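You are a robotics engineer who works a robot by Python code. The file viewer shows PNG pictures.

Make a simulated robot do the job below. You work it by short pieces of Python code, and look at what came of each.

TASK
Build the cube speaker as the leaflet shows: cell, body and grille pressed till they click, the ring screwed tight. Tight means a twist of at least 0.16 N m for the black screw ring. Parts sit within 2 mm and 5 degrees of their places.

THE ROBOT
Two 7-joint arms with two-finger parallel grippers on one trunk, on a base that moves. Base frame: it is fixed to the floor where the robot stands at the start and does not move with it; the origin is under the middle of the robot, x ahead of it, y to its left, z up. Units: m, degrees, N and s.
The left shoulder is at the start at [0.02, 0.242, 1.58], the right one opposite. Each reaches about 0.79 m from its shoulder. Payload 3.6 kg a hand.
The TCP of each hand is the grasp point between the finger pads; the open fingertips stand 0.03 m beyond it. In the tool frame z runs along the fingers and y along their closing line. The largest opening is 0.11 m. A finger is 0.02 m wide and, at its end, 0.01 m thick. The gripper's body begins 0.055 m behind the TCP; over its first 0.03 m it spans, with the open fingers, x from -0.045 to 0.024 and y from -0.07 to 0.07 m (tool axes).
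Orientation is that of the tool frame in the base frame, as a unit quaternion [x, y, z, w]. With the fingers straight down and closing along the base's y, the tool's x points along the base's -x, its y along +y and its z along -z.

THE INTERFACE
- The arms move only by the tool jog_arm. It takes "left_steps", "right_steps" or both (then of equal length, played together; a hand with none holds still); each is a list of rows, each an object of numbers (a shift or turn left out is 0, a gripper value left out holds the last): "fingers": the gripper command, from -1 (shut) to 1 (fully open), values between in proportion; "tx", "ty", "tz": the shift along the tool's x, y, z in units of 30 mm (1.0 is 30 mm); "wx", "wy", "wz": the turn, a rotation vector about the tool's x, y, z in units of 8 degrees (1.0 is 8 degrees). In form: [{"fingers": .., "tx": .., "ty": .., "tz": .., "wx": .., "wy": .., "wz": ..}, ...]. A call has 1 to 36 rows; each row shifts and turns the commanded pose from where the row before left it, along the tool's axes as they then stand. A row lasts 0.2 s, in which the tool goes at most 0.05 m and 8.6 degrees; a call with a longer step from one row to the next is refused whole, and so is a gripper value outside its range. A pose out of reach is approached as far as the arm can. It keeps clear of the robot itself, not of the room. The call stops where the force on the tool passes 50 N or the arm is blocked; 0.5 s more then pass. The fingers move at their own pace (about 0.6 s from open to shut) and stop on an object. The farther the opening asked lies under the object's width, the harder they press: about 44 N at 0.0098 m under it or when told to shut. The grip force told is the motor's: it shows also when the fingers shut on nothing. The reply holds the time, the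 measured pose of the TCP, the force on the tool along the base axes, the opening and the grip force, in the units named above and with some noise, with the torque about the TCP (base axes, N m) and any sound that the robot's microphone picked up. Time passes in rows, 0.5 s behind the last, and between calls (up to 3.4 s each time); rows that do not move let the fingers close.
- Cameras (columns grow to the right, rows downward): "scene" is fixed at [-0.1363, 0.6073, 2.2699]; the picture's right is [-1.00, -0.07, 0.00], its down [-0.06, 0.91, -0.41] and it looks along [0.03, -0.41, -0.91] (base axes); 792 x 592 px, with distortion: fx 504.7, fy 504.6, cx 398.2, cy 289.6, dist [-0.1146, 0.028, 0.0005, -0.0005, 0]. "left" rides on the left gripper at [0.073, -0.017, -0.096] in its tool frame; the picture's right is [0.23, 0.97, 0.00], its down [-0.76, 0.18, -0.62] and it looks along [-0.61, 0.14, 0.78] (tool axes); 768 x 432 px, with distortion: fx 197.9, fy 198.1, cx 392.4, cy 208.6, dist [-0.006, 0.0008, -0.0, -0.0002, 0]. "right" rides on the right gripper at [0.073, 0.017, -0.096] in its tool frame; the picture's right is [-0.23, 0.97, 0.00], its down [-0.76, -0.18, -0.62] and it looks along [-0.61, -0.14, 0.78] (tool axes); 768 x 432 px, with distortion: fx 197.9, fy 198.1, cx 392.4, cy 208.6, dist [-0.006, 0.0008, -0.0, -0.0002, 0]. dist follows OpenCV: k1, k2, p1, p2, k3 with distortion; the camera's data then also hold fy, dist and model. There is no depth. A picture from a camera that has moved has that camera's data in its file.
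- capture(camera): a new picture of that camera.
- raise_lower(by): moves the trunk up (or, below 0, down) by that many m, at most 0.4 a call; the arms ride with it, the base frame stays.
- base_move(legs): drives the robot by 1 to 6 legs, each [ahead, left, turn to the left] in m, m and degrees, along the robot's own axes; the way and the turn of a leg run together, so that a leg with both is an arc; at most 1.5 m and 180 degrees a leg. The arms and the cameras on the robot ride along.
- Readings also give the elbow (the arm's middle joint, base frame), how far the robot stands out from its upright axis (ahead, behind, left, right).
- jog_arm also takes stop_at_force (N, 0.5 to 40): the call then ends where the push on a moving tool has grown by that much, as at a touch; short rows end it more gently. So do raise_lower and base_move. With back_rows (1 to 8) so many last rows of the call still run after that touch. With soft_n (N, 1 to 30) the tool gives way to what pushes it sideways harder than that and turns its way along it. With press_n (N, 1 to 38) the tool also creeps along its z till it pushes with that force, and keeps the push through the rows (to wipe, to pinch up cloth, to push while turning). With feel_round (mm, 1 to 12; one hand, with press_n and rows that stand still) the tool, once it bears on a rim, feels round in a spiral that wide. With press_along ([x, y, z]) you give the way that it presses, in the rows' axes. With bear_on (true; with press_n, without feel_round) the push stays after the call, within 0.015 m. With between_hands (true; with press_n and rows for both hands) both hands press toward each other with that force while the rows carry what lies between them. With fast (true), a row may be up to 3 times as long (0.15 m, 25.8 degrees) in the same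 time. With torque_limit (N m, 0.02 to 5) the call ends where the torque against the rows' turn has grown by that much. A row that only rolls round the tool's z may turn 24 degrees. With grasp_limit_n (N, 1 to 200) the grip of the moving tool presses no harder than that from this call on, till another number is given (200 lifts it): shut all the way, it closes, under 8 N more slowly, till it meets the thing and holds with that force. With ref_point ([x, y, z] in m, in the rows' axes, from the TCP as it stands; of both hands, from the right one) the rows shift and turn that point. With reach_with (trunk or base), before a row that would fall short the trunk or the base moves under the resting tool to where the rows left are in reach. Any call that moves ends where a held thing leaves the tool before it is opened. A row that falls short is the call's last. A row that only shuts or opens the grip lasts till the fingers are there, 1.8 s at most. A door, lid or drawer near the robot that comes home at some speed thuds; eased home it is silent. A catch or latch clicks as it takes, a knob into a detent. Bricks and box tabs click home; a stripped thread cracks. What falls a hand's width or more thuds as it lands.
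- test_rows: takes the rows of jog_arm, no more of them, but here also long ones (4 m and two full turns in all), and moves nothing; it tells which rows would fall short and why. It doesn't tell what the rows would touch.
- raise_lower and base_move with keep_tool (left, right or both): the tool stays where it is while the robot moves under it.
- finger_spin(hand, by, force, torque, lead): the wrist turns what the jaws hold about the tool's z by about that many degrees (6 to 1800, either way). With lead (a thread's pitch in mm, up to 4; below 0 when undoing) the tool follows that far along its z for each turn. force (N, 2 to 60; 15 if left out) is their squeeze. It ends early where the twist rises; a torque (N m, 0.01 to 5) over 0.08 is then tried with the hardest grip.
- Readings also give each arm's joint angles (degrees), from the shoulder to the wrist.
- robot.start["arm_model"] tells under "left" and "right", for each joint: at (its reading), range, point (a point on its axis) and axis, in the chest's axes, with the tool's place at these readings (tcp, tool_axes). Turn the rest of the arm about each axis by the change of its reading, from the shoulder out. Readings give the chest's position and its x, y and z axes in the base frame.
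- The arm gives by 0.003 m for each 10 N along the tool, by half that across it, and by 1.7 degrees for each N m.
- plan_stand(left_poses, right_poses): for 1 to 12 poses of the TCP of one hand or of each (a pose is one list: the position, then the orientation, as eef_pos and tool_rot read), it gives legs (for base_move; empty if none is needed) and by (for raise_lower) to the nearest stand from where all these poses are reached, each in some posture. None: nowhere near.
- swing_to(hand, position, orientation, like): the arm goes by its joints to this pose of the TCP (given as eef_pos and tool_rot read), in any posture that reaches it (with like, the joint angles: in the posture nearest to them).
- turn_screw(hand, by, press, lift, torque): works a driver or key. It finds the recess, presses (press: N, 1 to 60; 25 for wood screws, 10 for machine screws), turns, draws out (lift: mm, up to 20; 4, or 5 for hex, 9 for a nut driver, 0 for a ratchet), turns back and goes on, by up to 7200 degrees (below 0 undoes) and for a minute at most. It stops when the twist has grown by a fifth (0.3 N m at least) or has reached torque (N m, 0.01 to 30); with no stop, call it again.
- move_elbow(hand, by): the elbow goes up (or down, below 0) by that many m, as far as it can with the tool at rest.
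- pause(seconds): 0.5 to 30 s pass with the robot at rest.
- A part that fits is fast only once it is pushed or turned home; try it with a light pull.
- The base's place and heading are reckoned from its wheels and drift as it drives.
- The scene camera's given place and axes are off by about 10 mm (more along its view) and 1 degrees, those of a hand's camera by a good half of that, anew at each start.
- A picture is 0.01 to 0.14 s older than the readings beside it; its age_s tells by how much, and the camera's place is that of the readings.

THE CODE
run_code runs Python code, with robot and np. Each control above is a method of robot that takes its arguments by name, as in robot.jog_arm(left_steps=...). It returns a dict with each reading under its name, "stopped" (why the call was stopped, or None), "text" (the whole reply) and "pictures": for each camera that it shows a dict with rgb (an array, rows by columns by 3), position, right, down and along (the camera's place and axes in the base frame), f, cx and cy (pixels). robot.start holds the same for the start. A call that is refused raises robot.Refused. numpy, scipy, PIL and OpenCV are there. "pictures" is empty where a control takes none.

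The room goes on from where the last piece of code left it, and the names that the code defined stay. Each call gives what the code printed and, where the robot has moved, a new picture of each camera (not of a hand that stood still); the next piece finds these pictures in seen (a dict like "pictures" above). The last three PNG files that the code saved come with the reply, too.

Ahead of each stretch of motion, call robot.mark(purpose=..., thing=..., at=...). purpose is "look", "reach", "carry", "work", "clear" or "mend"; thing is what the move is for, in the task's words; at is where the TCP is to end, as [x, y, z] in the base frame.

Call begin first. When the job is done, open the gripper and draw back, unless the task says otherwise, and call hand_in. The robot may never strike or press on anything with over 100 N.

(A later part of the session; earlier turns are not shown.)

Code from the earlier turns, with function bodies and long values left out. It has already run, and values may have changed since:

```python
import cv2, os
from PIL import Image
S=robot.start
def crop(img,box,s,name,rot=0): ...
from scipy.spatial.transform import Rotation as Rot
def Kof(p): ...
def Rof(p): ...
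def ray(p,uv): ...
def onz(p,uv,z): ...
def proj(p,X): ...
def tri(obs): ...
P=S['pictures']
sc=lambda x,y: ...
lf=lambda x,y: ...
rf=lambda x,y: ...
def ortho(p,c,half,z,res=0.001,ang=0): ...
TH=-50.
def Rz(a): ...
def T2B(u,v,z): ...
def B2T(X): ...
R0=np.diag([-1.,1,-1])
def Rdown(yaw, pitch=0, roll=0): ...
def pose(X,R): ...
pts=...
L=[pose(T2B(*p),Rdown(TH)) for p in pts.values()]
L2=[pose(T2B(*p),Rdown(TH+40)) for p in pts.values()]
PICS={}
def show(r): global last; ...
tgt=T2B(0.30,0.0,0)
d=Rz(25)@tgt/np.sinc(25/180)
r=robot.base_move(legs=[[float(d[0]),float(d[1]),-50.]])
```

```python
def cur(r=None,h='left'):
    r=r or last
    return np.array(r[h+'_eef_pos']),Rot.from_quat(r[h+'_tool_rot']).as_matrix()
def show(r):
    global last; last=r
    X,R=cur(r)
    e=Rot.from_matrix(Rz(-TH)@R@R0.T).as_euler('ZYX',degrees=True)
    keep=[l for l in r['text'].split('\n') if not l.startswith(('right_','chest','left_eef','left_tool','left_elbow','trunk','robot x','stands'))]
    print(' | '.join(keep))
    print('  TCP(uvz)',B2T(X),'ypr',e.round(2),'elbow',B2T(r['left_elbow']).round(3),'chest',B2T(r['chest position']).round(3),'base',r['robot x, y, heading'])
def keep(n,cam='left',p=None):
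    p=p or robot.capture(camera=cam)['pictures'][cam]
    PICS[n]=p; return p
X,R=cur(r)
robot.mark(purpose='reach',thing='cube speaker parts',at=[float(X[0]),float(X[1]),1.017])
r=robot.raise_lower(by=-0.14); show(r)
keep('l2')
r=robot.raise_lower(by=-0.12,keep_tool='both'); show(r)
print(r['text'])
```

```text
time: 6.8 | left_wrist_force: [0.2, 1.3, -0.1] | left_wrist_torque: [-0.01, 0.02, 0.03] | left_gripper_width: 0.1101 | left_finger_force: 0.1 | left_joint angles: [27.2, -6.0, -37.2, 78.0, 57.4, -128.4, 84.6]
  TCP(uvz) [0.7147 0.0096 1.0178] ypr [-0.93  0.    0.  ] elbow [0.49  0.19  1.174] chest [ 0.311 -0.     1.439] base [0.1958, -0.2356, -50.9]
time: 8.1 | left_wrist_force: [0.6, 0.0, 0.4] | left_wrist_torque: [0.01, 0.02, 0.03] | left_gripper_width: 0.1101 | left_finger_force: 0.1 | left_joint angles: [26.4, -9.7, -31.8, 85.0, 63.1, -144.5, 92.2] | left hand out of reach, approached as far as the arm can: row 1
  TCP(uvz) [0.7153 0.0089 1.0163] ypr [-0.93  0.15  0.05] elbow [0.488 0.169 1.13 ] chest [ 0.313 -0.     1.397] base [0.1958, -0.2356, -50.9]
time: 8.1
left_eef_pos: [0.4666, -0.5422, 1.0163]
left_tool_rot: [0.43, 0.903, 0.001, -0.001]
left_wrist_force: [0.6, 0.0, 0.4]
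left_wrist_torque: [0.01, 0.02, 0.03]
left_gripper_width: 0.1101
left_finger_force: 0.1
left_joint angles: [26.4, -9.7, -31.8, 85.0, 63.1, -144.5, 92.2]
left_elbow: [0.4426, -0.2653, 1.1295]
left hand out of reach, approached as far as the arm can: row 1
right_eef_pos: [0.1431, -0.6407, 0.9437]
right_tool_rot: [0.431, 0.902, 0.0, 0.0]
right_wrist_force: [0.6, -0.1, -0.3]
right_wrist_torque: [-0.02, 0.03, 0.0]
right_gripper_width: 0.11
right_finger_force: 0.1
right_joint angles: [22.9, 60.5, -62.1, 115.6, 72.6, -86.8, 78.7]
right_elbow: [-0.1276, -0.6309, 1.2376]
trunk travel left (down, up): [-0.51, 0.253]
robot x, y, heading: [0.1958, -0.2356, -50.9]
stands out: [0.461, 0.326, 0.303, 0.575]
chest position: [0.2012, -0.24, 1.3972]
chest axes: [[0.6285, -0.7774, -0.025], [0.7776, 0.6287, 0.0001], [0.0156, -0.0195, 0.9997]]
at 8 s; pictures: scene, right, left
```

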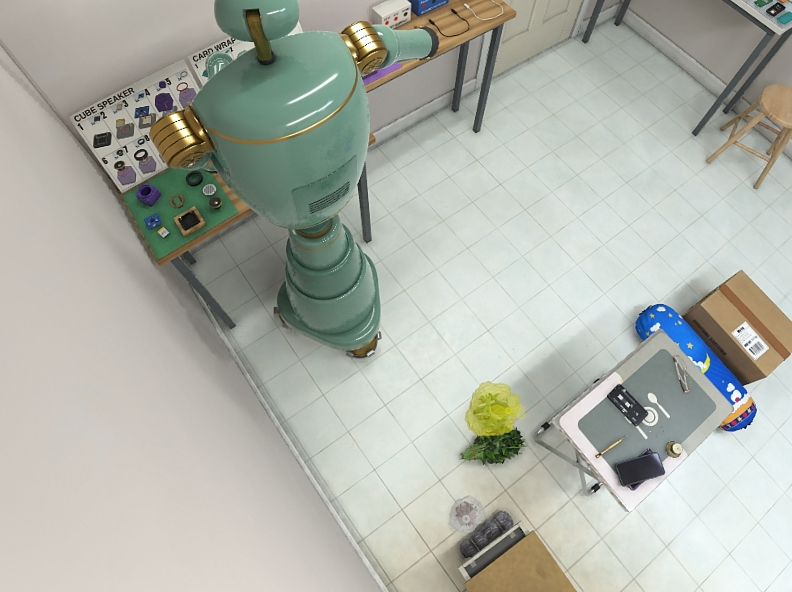

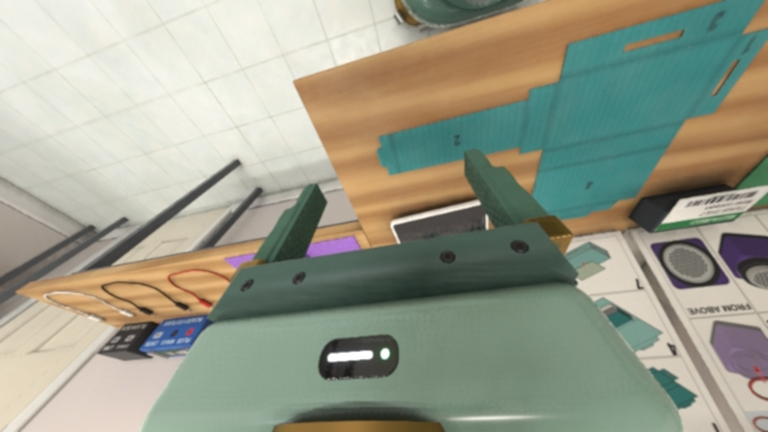

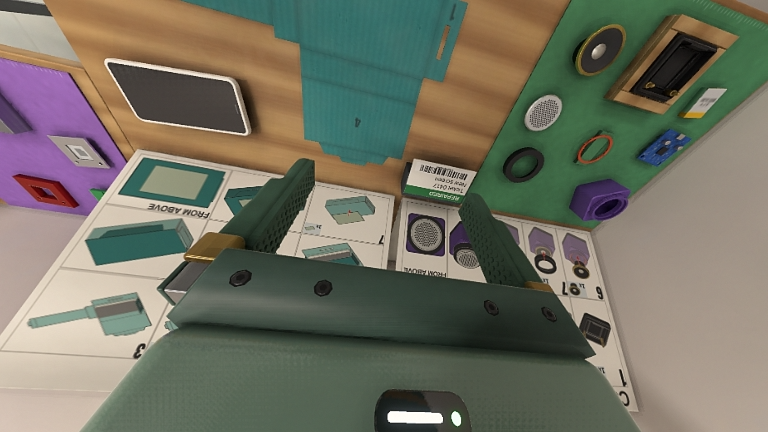

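```python
keep('l3',p=seen['left'])
for n,a,b in [('top-left',(577,318),(637,411)),('bot-left',(550,194),(591,230)),('bot-right',(399,165),(402,199))]:
    print(n,B2T(onz(PICS['l3'],b,0.80)), tri([(PICS['l1'],a),(PICS['l3'],b)])[1],B2T(tri([(PICS['l1'],a),(PICS['l3'],b)])[0]))
print('1 in l0/l3', B2T(tri([(PICS['l0'],lf(783,50)),(PICS['l3'],(637,411))])[0]))
from scipy.spatial.transform import Slerp
from scipy.interpolate import PchipInterpolator
def rows_from(poses,start,fing=None):
    X,R=start; rows=[]
    for i,(Xn,Rn) in enumerate(poses):
        t=R.T@(Xn-X)/0.03; w=Rot.from_matrix(R.T@Rn).as_rotvec(degrees=True)/8
        d=dict(zip(['tx','ty','tz','wx','wy','wz'],map(float,[*t,*w])))
        if fing is not None and fing[i] is not None: d['fingers']=float(fing[i])
        rows.append(d); X,R=Xn,Rn
    return rows
def fcmd(w): return float(np.clip(w/0.055-1,-1,1))
def path(wps,start=None,v=0.035,wv=7.0,width=None,blend=0.02,minrows=2):
    # wps: [(X,R),..] base frame; rounded corners, eased speed
    start=start or cur()
    ks=[start]+list(wps)
    seg=[max(np.linalg.norm(b[0]-a[0])/v,np.degrees(Rot.from_matrix(a[1].T@b[1]).magnitude())/wv,1e-3) for a,b in zip(ks,ks[1:])]
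    s=np.r_[0,np.cumsum(seg)]
    sl=Slerp(s,Rot.from_matrix([k[1] for k in ks])); Xs=np.array([k[0] for k in ks])
    def lin(q): return np.array([np.interp(q,s,Xs[:,j]) for j in range(3)]).T
    n=max(minrows,int(np.ceil(s[-1]+1.2)))
    wgt=np.ones(n)
    if n>=3: wgt[0]=wgt[-1]=0.45
    q=np.cumsum(wgt)/wgt.sum()*s[-1]; q[-1]=s[-1]
    poses=[]
    for qi in q:
        h=min(blend/v,qi,s[-1]-qi)
        poses.append((lin(np.linspace(qi-h,qi+h,9)).mean(0),sl([min(qi,s[-1])]).as_matrix()[0]))
    f=None if width is None else [fcmd(width)]*n
    return rows_from(poses,start,f)
def W(u,v,z,yaw=0,pitch=0,roll=0): return (T2B(u,v,z),Rdown(TH+yaw,pitch,roll))
def go(wps,purpose=None,thing=None,still=0,jog={},**k):
    rows=path(wps,**k)+[{'tx':0.0} for _ in range(still)]
    if purpose: robot.mark(purpose=purpose,thing=thing,at=[float(x) for x in wps[-1][0]])
    r=robot.jog_arm(left_steps=rows,**jog); show(r); return r
def test(wps,**k): print(robot.test_rows(left_steps=path(wps,**k))['text'])
test([W(0.73,0.31,0.99,0,50)])
test([W(0.73,0.31,0.99,0,50),W(0.64,0.38,0.90,0,0),W(0.60,0.435,0.83,10,0)])
```

```text
top-left [3.2403 3.4665 0.8   ] [0.0033, 0.0033] [0.9942 0.4701 1.0707]
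bot-left [0.8541 0.4935 0.8   ] [0.0, 0.0] [0.8464 0.4754 0.8114]
bot-right [0.8594 0.0605 0.8   ] [0.0006, 0.0006] [0.8444 0.0553 0.8219]
1 in l0/l3 [1.0117 0.4886 1.0672]
every row is in reach
every row is in reach
at 8 s; pictures: scene
```

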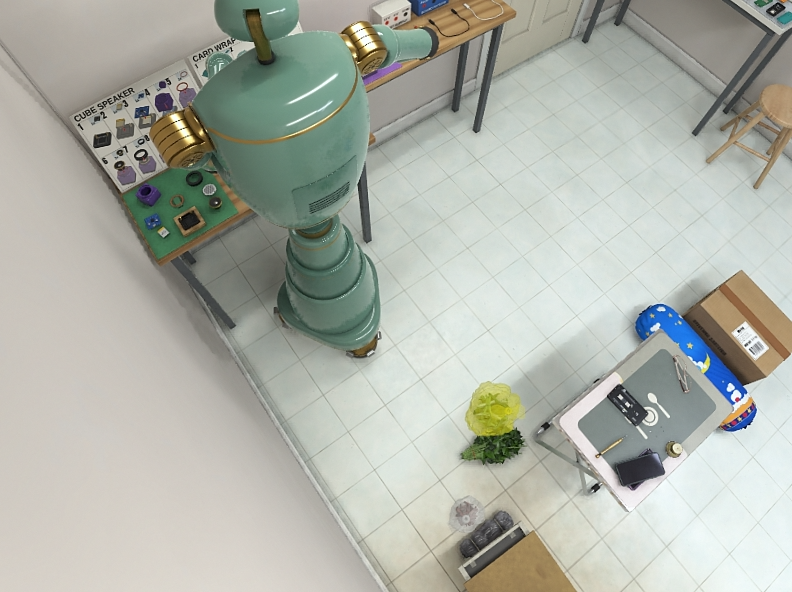

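```python
r=go([W(0.85,0.28,1.05,-5,45)],'look','leaflet',v=0.04)
p=keep('l4')
def leaf(p,name,res=0.0003):
    o=np.array([0.845,0.49,0.80]);up=np.array([0.155,0,0.27]);up/=np.linalg.norm(up)
    A,B=np.meshgrid(np.arange(0,0.45,res),np.arange(0.32,0,-res))
    X=o+A[...,None]*np.array([0,-1,0])+B[...,None]*up
    uv=proj(p,X.reshape(-1,3)@Rz(TH).T).reshape(*A.shape,2).astype(np.float32)
    Image.fromarray(cv2.remap(p['rgb'],uv[...,0],uv[...,1],cv2.INTER_LANCZOS4)).save(name)
leaf(p,'a.png')
```

```text
time: 10.4 | left_wrist_force: [0.6, 0.3, 0.1] | left_wrist_torque: [-0.03, 0.03, -0.05] | left_gripper_width: 0.1101 | left_finger_force: 0.1 | left_joint angles: [20.7, 34.8, -25.5, 98.4, 40.5, -69.0, 44.5] | left joints allow a turn about the tool's z of: [300.0, -140.0]
  TCP(uvz) [0.8509 0.2798 1.0518] ypr [ -5.12 -45.17   0.1 ] elbow [0.454 0.408 1.158] chest [ 0.313 -0.     1.398] base [0.1958, -0.2356, -50.9]
at 10 s; pictures: scene, left, a.png
```

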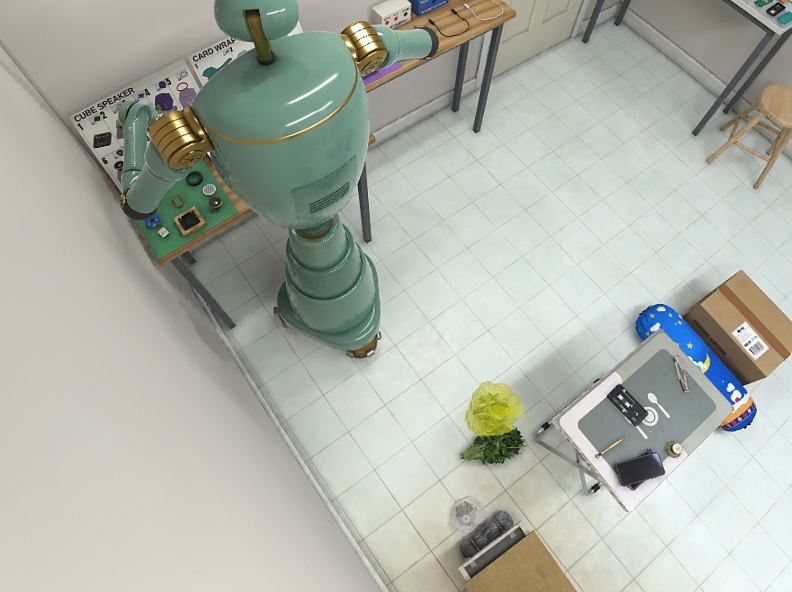

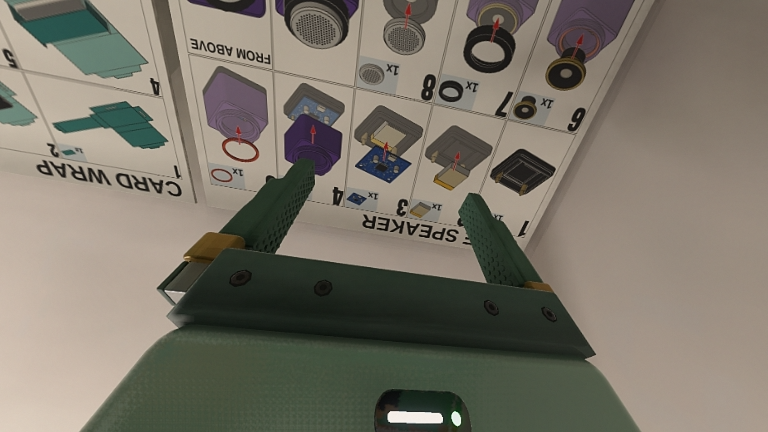

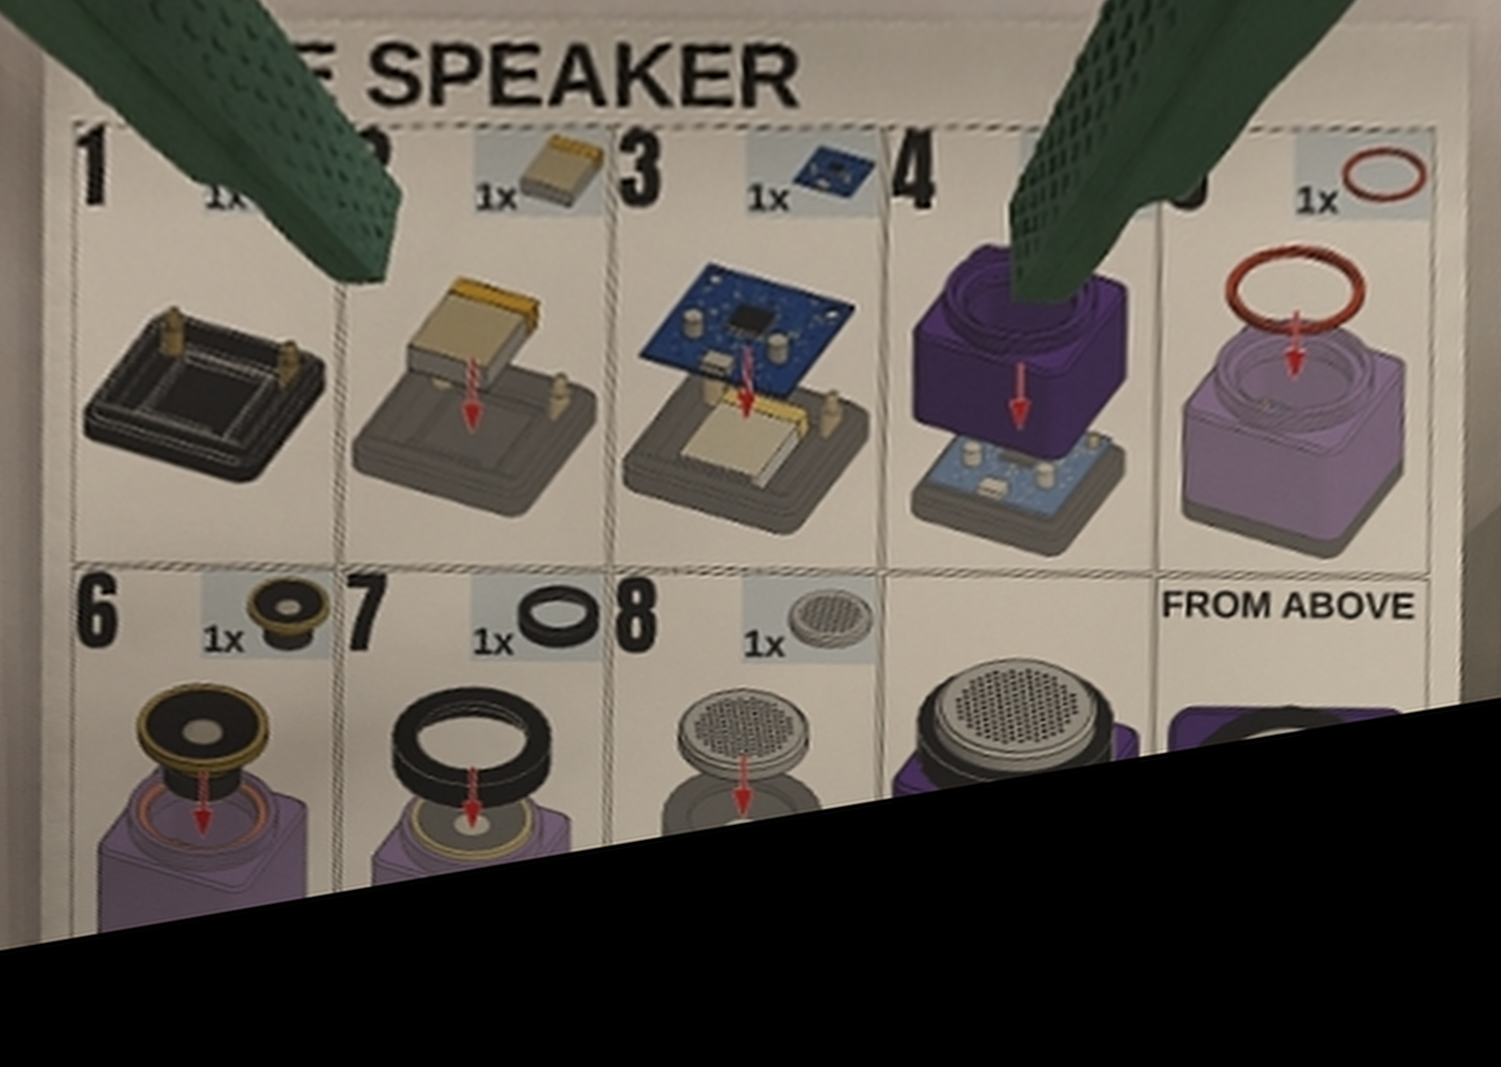

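```python
AM=S['arm_model']['left']
q0=np.array(AM['at']);PT=np.array(AM['point']);AX=np.array(AM['axis']);AX/=np.linalg.norm(AX,axis=1)[:,None]
RNG=np.array(AM['range'])
def chest(r=None):
    r=r or last
    return np.array(r['chest position']),np.array(r['chest axes']).T
def fk(q,ch):
    R=np.eye(3);t=np.zeros(3);ps=[];axs=[]
    for i in range(7):
        ps.append(R@PT[i]+t);axs.append(R@AX[i])
        Ri=Rot.from_rotvec(AX[i]*np.radians(q[i]-q0[i])).as_matrix()
        t=R@(PT[i]-Ri@PT[i])+t;R=R@Ri
    c,C=ch
    X=C@(R@np.array(AM['tcp'])+t)+c;Rt=C@R@np.array(AM['tool_axes']).T
    ps=np.array(ps)@C.T+c;axs=np.array(axs)@C.T
    J=np.r_[np.cross(axs,X-ps).T,axs.T]
    return X,Rt,ps,J
def sim(q,rows,ch,k=0.0,qpref=None):
    q=np.array(q,float);X,R,_,_=fk(q,ch);out=[]
    for d in rows:
        for s in range(4):
            X=X+R@np.array([d.get(a,0) for a in('tx','ty','tz')])*0.03/4 if s==0 and False else X
        Xn=X+R@np.array([d.get(a,0) for a in('tx','ty','tz')])*0.03
        Rn=R@Rot.from_rotvec(np.array([d.get(a,0) for a in('wx','wy','wz')])*8,degrees=True).as_matrix()
        for it in range(12):
            Xc,Rc,ps,J=fk(q,ch)
            e=np.r_[Xn-Xc,Rot.from_matrix(Rn@Rc.T).as_rotvec()]*(0.4 if it<9 else 1)
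            Ji=J.T@np.linalg.inv(J@J.T+1e-5*np.eye(6))
            dq=np.degrees(Ji@e)
            if k: dq+=k/12*(np.eye(7)-Ji@J)@(qpref-q)
            q=q+dq
        X,R=Xn,Rn;out.append((q.copy(),B2T(fk(q,ch)[2][3])))
    return out
X,R,ps,J=fk(last['left_joint angles'],chest());print(B2T(X),B2T(ps[3]))
qa=[26.4,-9.7,-31.8,85.0,63.1,-144.5,92.2]
Xa,Ra,_,_=fk(qa,chest())
rows=path([W(0.85,0.28,1.05,-5,45)],start=(Xa,Ra),v=0.04)
for k in (0,0.05,0.2,0.5):
    print(k,sim(qa,rows,chest(),k,RNG.mean(1))[-1])
print(last['left_joint angles'])
rows=path([W(0.62,0.35,0.89,0,0),W(0.60,0.435,0.83,10,0)])
for k in (0,0.05,0.2):
    print(k,np.array([o[1] for o in sim(last['left_joint angles'],rows,chest(),k,RNG.mean(1))])[:,1])
# wall from table's left edge
for n in ('l1','l3'):
    Image.fromarray(ortho(PICS[n],T2B(0.7,0.35,0),0.2,0.802,0.0004,TH)).save(n+'.png')
```

```text
[0.8501 0.2808 1.0528] [0.4519 0.4072 1.1575]
0 (array([ 20.6679,  34.6918, -25.7998,  98.0736,  40.103 , -68.6025,
        44.7485]), array([0.4518, 0.4066, 1.1571]))
0.05 (array([ 19.3162,  32.1733, -22.4497,  98.0733,  39.8316, -69.8964,
        41.941 ]), array([0.4485, 0.3962, 1.1488]))
0.2 (array([ 16.538 ,  24.6752, -13.6652,  98.0723,  38.6803, -73.3618,
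        33.9546]), array([0.4413, 0.3636, 1.1284]))
0.5 (array([ 15.094 ,  16.6712,  -5.4748,  98.0707,  36.9468, -76.4951,
        25.7107]), array([0.4377, 0.3265, 1.1131]))
[20.7, 34.8, -25.5, 98.4, 40.5, -69.0, 44.5]
0 [0.4114 0.4202 0.4284 0.4357 0.4422 0.4477 0.4521 0.4552 0.4569 0.4594
 0.4607 0.4599 0.4588]
0.05 [0.4112 0.4202 0.4288 0.4369 0.4444 0.451  0.4566 0.4609 0.4637 0.4672
 0.4691 0.4686 0.4677]
0.2 [0.4108 0.4202 0.4301 0.4401 0.4498 0.4586 0.4661 0.4718 0.4754 0.4794
 0.4813 0.4802 0.4786]
at 10 s; pictures: l1.png, l3.png
```

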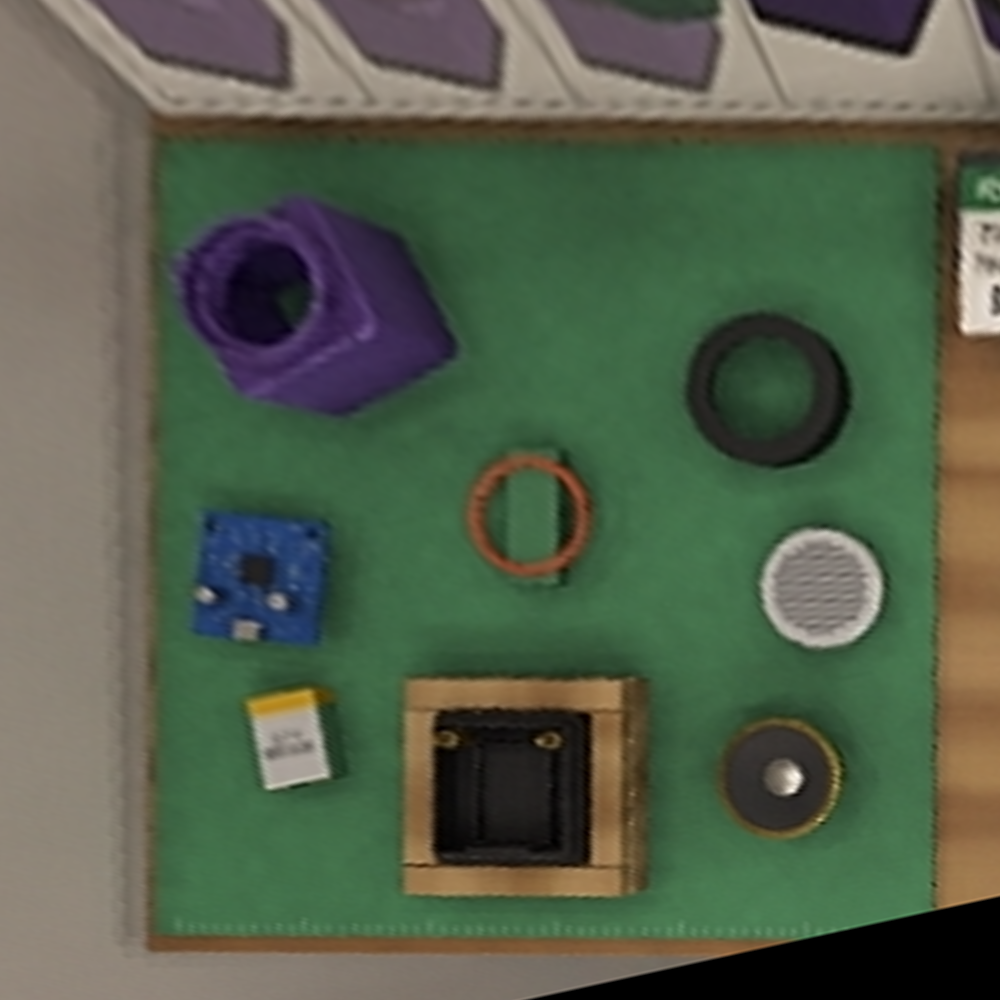

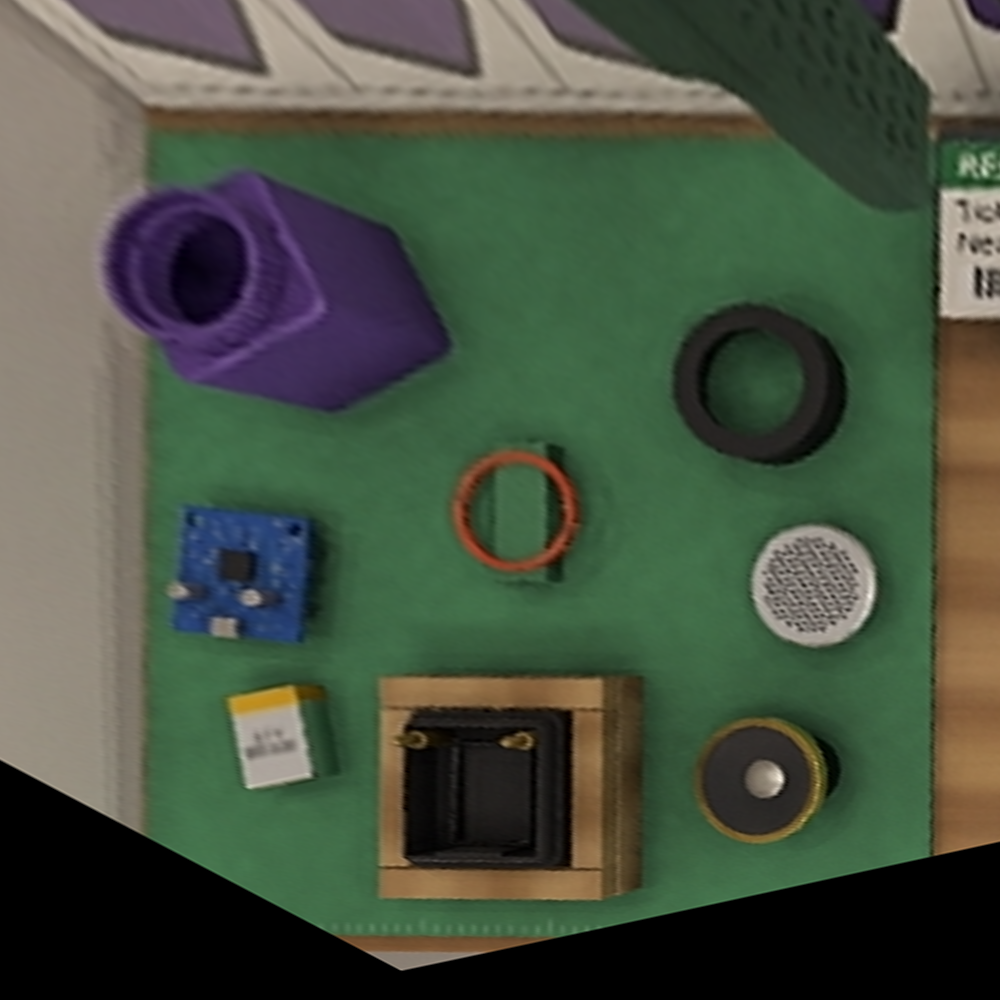

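```python
crop(PICS['l0']['rgb'],(280,0,640,230),3.5,'a.png')
for uv in [(400,117),(500,58),(580,12)]: print(B2T(onz(PICS['l0'],uv,0)),B2T(onz(PICS['l0'],uv,0.07)))
def swivel(q,dz,ch):
    q=np.array(q,float);X,R,ps,J=fk(q,ch);zt=ps[3][2]+dz
    for i in range(400):
        Xc,Rc,ps,J=fk(q,ch)
        n=np.linalg.svd(J)[2][-1]
        g=(fk(q+n*0.1,ch)[2][3][2]-ps[3][2])/0.1
        e=np.r_[X-Xc,Rot.from_matrix(R@Rc.T).as_rotvec()]
        q=q+np.degrees(np.linalg.pinv(J)@e)+n*np.clip((zt-ps[3][2])/g*0.3,-.5,.5)
    return q
plan=[('jigview',W(0.60,0.345,0.88)),('cell',W(0.60,0.432,0.835,12)),('up',W(0.59,0.39,0.88,5)),('jig',W(0.585,0.335,0.85)),('up',W(0.62,0.39,0.88)),('board',W(0.67,0.44,0.835,-5)),('jig',W(0.585,0.335,0.87)),('up',W(0.65,0.37,0.91)),('body',W(0.775,0.415,0.84,28)),('jigup',W(0.585,0.335,0.91)),('gask',W(0.695,0.33,0.835)),('jigup',W(0.585,0.335,0.93)),('drv',W(0.59,0.235,0.84)),('jigup',W(0.585,0.335,0.95)),('ring',W(0.745,0.243,0.83)),('jigup',W(0.585,0.335,0.95))]
for dz,dt in [(-0.03,0),(-0.04,-0.06),(-0.03,-0.06)]:
    ch=chest();q=swivel(last['left_joint angles'],dz,ch);print('dz',dz,dt,q.round(0),B2T(fk(q,ch)[2][3]))
    ch=(ch[0]+[0,0,dt],ch[1])
    for n,w in plan:
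        st=fk(q,ch)[:2];o=sim(q,path([w],start=st),ch);q=o[-1][0]
        print('  ',n,q.round(0),o[-1][1].round(3),'maxv',round(max(a[1][1] for a in o),3),'err',round(np.linalg.norm(fk(q,ch)[0]-w[0]),4))
```

```text
[0.3142 0.5529 0.    ] [0.3087 0.5365 0.07  ]
[-0.2575  0.5297  0.    ] [-0.231   0.5146  0.07  ]
[-0.6086  0.5197  0.    ] [-0.5625  0.5051  0.07  ]
dz -0.03 0 [ 16.  24. -13.  98.  39. -74.  33.] [0.4413 0.3618 1.1275]
   jigview [  -9.   31.   -9.  100.   60. -101.   45.] [0.321 0.399 1.127] maxv 0.399 err 0.0
   cell [ -7.  33.  -3.  81.  59. -86.  36.] [0.332 0.411 1.134] maxv 0.411 err 0.0
   up [-12.  35.  -4.  98.  62. -97.  43.] [0.31  0.418 1.14 ] maxv 0.418 err 0.0
   jig [-10.  29. -11.  96.  54. -94.  42.] [0.313 0.389 1.122] maxv 0.411 err 0.0
   up [ -5.  34.  -7.  92.  63. -98.  38.] [0.339 0.414 1.136] maxv 0.414 err 0.0
   board [ 10.  32. -10.  65.  60. -85.  15.] [0.406 0.403 1.138] maxv 0.413 err 0.0
   jig [-11.  30. -10. 100.  57. -99.  45.] [0.309 0.394 1.125] maxv 0.405 err 0.0
   up [   0.   33.   -8.   95.   66. -108.   44.] [0.364 0.405 1.132] maxv 0.405 err 0.0
   body [ 38.  21. -13.  27.  49. -76.  36.] [0.537 0.344 1.179] maxv 0.4 err 0.0
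   jigup [ -12.   32.   -8.  109.   63. -108.   51.] [0.306 0.406 1.132] maxv 0.406 err 0.0
   gask [ 12.  23. -16.  70.  53. -91.  35.] [0.422 0.354 1.118] maxv 0.402 err 0.0
   jigup [ -12.   33.   -6.  112.   67. -112.   55.] [0.306 0.41  1.135] maxv 0.41 err 0.0
   drv [ -6.  20. -21.  96.  46. -98.  53.] [0.328 0.337 1.099] maxv 0.404 err 0.0
   jigup [ -12.   34.   -5.  116.   71. -118.   58.] [0.306 0.413 1.137] maxv 0.413 err 0.0
   ring [ 24.  13. -24.  57.  47. -88.  40.] [0.48  0.296 1.124] maxv 0.406 err 0.0
   jigup [ -12.   34.   -5.  116.   71. -118.   58.] [0.306 0.413 1.137] maxv 0.413 err 0.0
dz -0.04 -0.06 [ 16.  19.  -8.  98.  38. -76.  28.] [0.4389 0.3389 1.1175]
   jigview [ -10.   25.    2.  111.   67. -122.   50.] [0.312 0.373 1.054] maxv 0.373 err 0.0
   cell [ -10.   28.   10.   94.   62. -106.   40.] [0.316 0.391 1.063] maxv 0.391 err 0.0
   up [ -13.   28.    8.  109.   69. -119.   48.] [0.301 0.391 1.064] maxv 0.391 err 0.0
   jig [ -13.   23.    0.  109.   60. -114.   46.] [0.297 0.365 1.052] maxv 0.384 err 0.0
   up [  -7.   28.    5.  104.   69. -119.   44.] [0.331 0.392 1.063] maxv 0.392 err 0.0
   board [   5.   30.    2.   80.   62. -104.   22.] [0.387 0.398 1.07 ] maxv 0.398 err 0.0
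   jig [ -13.   23.    1.  112.   64. -119.   49.] [0.297 0.366 1.053] maxv 0.396 err 0.0
   up [   0.   27.    3.  105.   74. -130.   52.] [0.364 0.382 1.058] maxv 0.382 err 0.0
   body [ 29.  22.  -3.  53.  52. -99.  48.] [0.499 0.355 1.095] maxv 0.379 err 0.0
   jigup [ -12.   24.    3.  119.   73. -131.   58.] [0.301 0.372 1.055] maxv 0.372 err 0.0
   gask [   9.   20.   -7.   85.   57. -110.   41.] [0.407 0.346 1.05 ] maxv 0.369 err 0.0
   jigup [ -11.   25.    4.  122.   79. -138.   64.] [0.306 0.375 1.056] maxv 0.375 err 0.0
   drv [  -9.   15.  -13.  109.   51. -116.   57.] [0.312 0.317 1.034] maxv 0.368 err 0.0
   jigup [ -10.   25.    6.  125.   87. -146.   70.] [0.311 0.378 1.056] maxv 0.378 err 0.0
   ring [  20.   12.  -16.   73.   50. -107.   47.] [0.463 0.297 1.056] maxv 0.369 err 0.0
   jigup [ -10.   24.    6.  125.   87. -147.   70.] [0.311 0.374 1.055] maxv 0.374 err 0.0
dz -0.03 -0.06 [ 16.  24. -13.  98.  39. -74.  33.] [0.4413 0.3618 1.1275]
   jigview [ -10.   34.   -6.  111.   70. -114.   55.] [0.319 0.415 1.077] maxv 0.415 err 0.0
   cell [ -10.   36.    2.   94.   66. -100.   45.] [0.317 0.424 1.084] maxv 0.424 err 0.0
   up [ -14.   37.    1.  109.   72. -110.   52.] [0.304 0.432 1.091] maxv 0.432 err 0.0
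   jig [ -12.   32.   -7.  109.   63. -108.   51.] [0.306 0.404 1.071] maxv 0.426 err 0.0
   up [  -7.   37.   -2.  104.   73. -111.   48.] [0.334 0.429 1.087] maxv 0.429 err 0.0
   board [   5.   36.   -5.   80.   67. -100.   25.] [0.387 0.42  1.085] maxv 0.428 err 0.0
   jig [ -12.   33.   -6.  112.   67. -113.   55.] [0.305 0.409 1.074] maxv 0.42 err 0.0
   up [   1.   36.   -5.  105.   78. -121.   56.] [0.366 0.422 1.083] maxv 0.422 err 0.0
   body [ 29.  26. -10.  53.  57. -97.  51.] [0.498 0.369 1.101] maxv 0.417 err 0.0
   jigup [ -12.   36.   -4.  119.   75. -122.   63.] [0.309 0.422 1.083] maxv 0.422 err 0.0
   gask [  10.   26.  -14.   85.   61. -107.   45.] [0.411 0.371 1.062] maxv 0.418 err 0.0
   jigup [ -11.   37.   -3.  122.   80. -126.   67.] [0.313 0.429 1.088] maxv 0.429 err 0.0
   drv [  -7.   23.  -20.  109.   55. -113.   63.] [0.326 0.352 1.045] maxv 0.422 err 0.0
   jigup [ -11.   38.   -2.  125.   86. -131.   72.] [0.318 0.435 1.092] maxv 0.435 err 0.0
   ring [  22.   16.  -23.   73.   55. -105.   50.] [0.468 0.316 1.063] maxv 0.427 err 0.0
   jigup [ -11.   38.   -2.  125.   86. -132.   72.] [0.317 0.433 1.09 ] maxv 0.433 err 0.0
at 10 s; pictures: a.png
```

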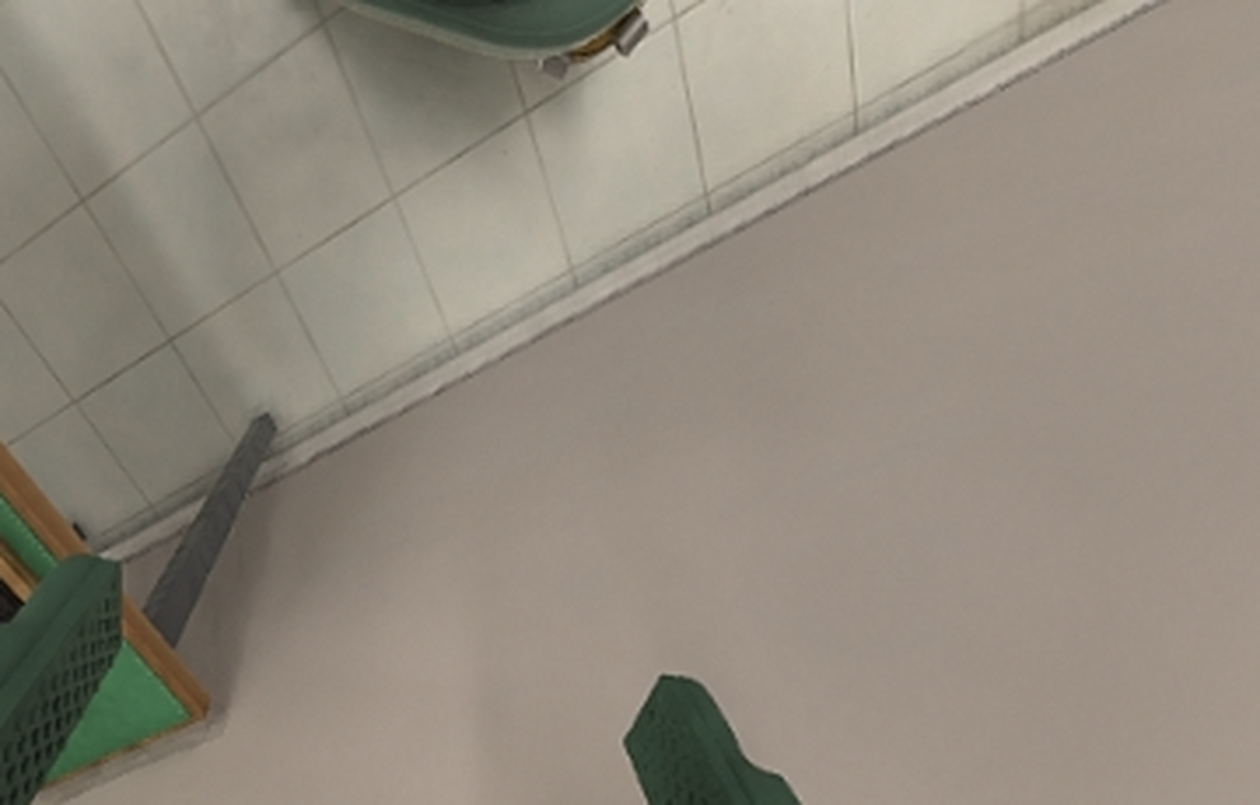

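```python
PICS['l4']['rd']=last
robot.mark(purpose='reach',thing='cell',at=list(map(float,T2B(0.615,0.35,0.885))))
r=robot.move_elbow(hand='left',by=-0.038); show(r)
def elb(wps,**k):
    o=sim(last['left_joint angles'],path(wps,**k),chest()); print('elbow max v',round(max(a[1][1] for a in o),3),'q',o[-1][0].round(0))
    return max(a[1][1] for a in o)
w=[W(0.615,0.35,0.885)]
if elb(w)<0.43:
    r=go(w,'reach','cell',width=0.06,v=0.04)
def snap(n,N=4):
    ps=[robot.capture(camera='left') for i in range(N)]
    p=dict(ps[-1]['pictures']['left'])
    p['rgb']=np.mean([q['pictures']['left']['rgb'].astype(np.float32) for q in ps],0).round().astype(np.uint8)
    for k in ('position','right','down','along'): p[k]=np.mean([q['pictures']['left'][k] for q in ps],0)
    p['width']=last['left_gripper_width']
    PICS[n]=p
    print(n,'pos sd',np.std([q['pictures']['left']['position'] for q in ps],0),list(ps[-1].keys()))
    return p
p=snap('l5')
def up(p,box,s,name,gam=1.0):
    img=(255*(p['rgb']/255.)**gam).astype(np.uint8); crop(img,box,s,name,180)
up(p,(290,20,560,230),5,'a.png',0.6)
```

```text
time: 11.3 | left_wrist_force: [0.2, -0.3, 0.0] | left_wrist_torque: [0.04, 0.0, 0.02] | left_gripper_width: 0.1101 | left_finger_force: 0.2 | left_joint angles: [16.0, 22.0, -10.7, 98.2, 38.4, -74.8, 31.1]
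  TCP(uvz) [0.8507 0.2788 1.0501] ypr [ -5.34 -45.03  -0.03] elbow [0.441 0.35  1.122] chest [ 0.313 -0.     1.398] base [0.1958, -0.2356, -50.9]
elbow max v 0.386 q [  -7.   28.   -6.   98.   60. -105.   43.]
time: 13.6 | left_wrist_force: [-0.3, 0.7, 0.3] | left_wrist_torque: [-0.03, 0.0, 0.01] | left_gripper_width: 0.0605 | left_finger_force: 0.0 | left_joint angles: [-6.8, 28.4, -5.8, 98.3, 59.6, -104.3, 43.0] | left joints allow a turn about the tool's z of: [230.0, -130.0]
  TCP(uvz) [0.6137 0.3518 0.8855] ypr [ 0.1  -0.06  0.15] elbow [0.331 0.385 1.121] chest [0.313 0.    1.397] base [0.1958, -0.2356, -50.9]
l5 pos sd [0. 0. 0.] ['stopped', 'text', 'taken', 'pictures']
at 14 s; pictures: scene, left, a.png
```

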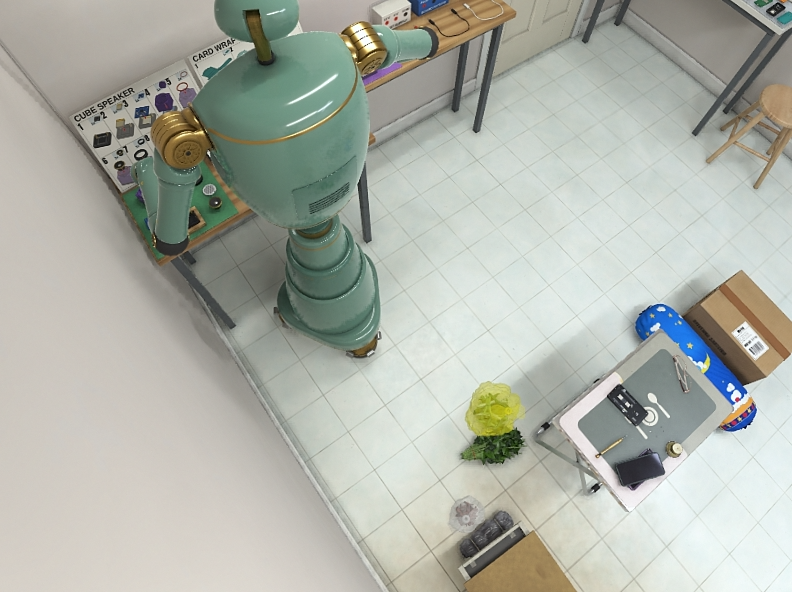

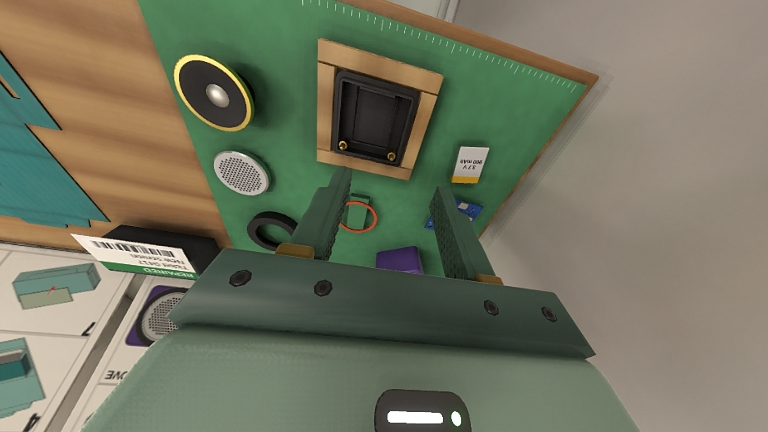

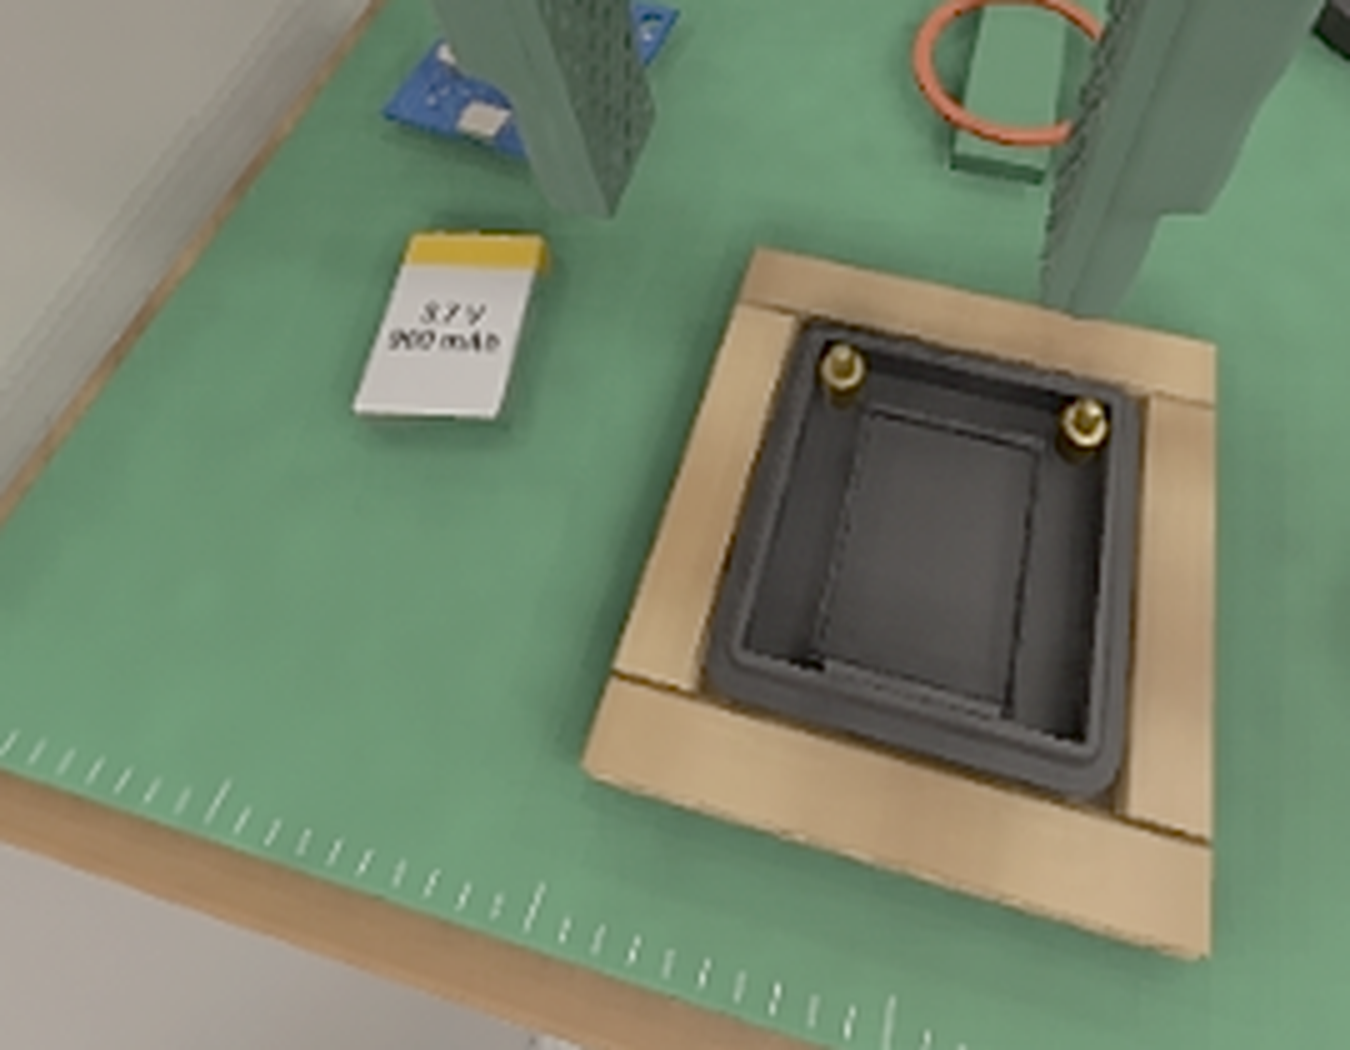

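```python
from scipy.optimize import least_squares
# nominal mount from start & last readings
def mount(p,rd):
    X,R=cur(rd); return R.T@(p['position']-X), R.T@Rof(p).T
m0=mount(PICS['l0'],S); m5=mount(PICS['l5'],last); print(m0,m5)
MT=(m0[0]+m5[0])/2; MR=Rot.from_matrix([m0[1],m5[1]]).mean().as_matrix()
def toolpose(p):  # table frame
    Rc=Rot.from_matrix(Rof(p).T).as_matrix(); R=Rc@MR.T; X=p['position']-R@MT
    return B2T(X),Rz(-TH)@R
CAL=np.zeros(6)
ADJ={}
def cam(n,cal=None,adj=None):
    cal=CAL if cal is None else cal
    p=PICS[n]; X,R=toolpose(p)
    a=ADJ.get(n,np.zeros(6)) if adj is None else adj
    X=X+a[:3];R=Rot.from_rotvec(a[3:]).as_matrix()@R
    Rc=R@Rot.from_rotvec(cal[3:]).as_matrix()@MR
    q=dict(p);q['position']=X+R@(MT+cal[:3]);q['right'],q['down'],q['along']=Rc.T
    return q
def plane_img(c,o,e1,e2,half,res,gray=False):
    n=int(round(2*half/res));a=(np.arange(n)-(n-1)/2)*res
    U,V=np.meshgrid(a,a)
    X=np.array(o)+U[...,None]*np.array(e1)+V[...,None]*np.array(e2)
    uv=proj(c,X.reshape(-1,3)).reshape(n,n,2).astype(np.float32)
    im=cv2.remap(c['rgb'],uv[...,0],uv[...,1],cv2.INTER_CUBIC)
    return im
E1=np.array([0,-1.,0]);E2=np.array([-1.,0,0])
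def top(n,o,half,res): return plane_img(cam(n),o,E1,E2,half,res)
def tile(ims,name,cols=2,gam=1):
    h,w=ims[0].shape[:2];rows=(len(ims)+cols-1)//cols
    T=np.zeros((rows*h,cols*w,3),np.uint8)
    for i,im in enumerate(ims): T[i//cols*h:i//cols*h+h,i%cols*w:i%cols*w+w]=im
    Image.fromarray((255*(T/255.)**gam).astype(np.uint8)).save(name)
tile([top(n,(0.61,0.35,0.818),0.15,0.0004) for n in('l1','l2','l3','l5')],'a.png')
```

```text
(array([ 0.073 , -0.0161, -0.0962]), array([[ 0.2275, -0.7615, -0.6069],
       [ 0.9737,  0.1777,  0.1422],
       [-0.0004, -0.6233,  0.782 ]])) (array([ 0.0726, -0.0168, -0.0954]), array([[ 0.2283, -0.7601, -0.6085],
       [ 0.9736,  0.1788,  0.1419],
       [ 0.001 , -0.6247,  0.7808]]))
at 14 s; pictures: a.png
```

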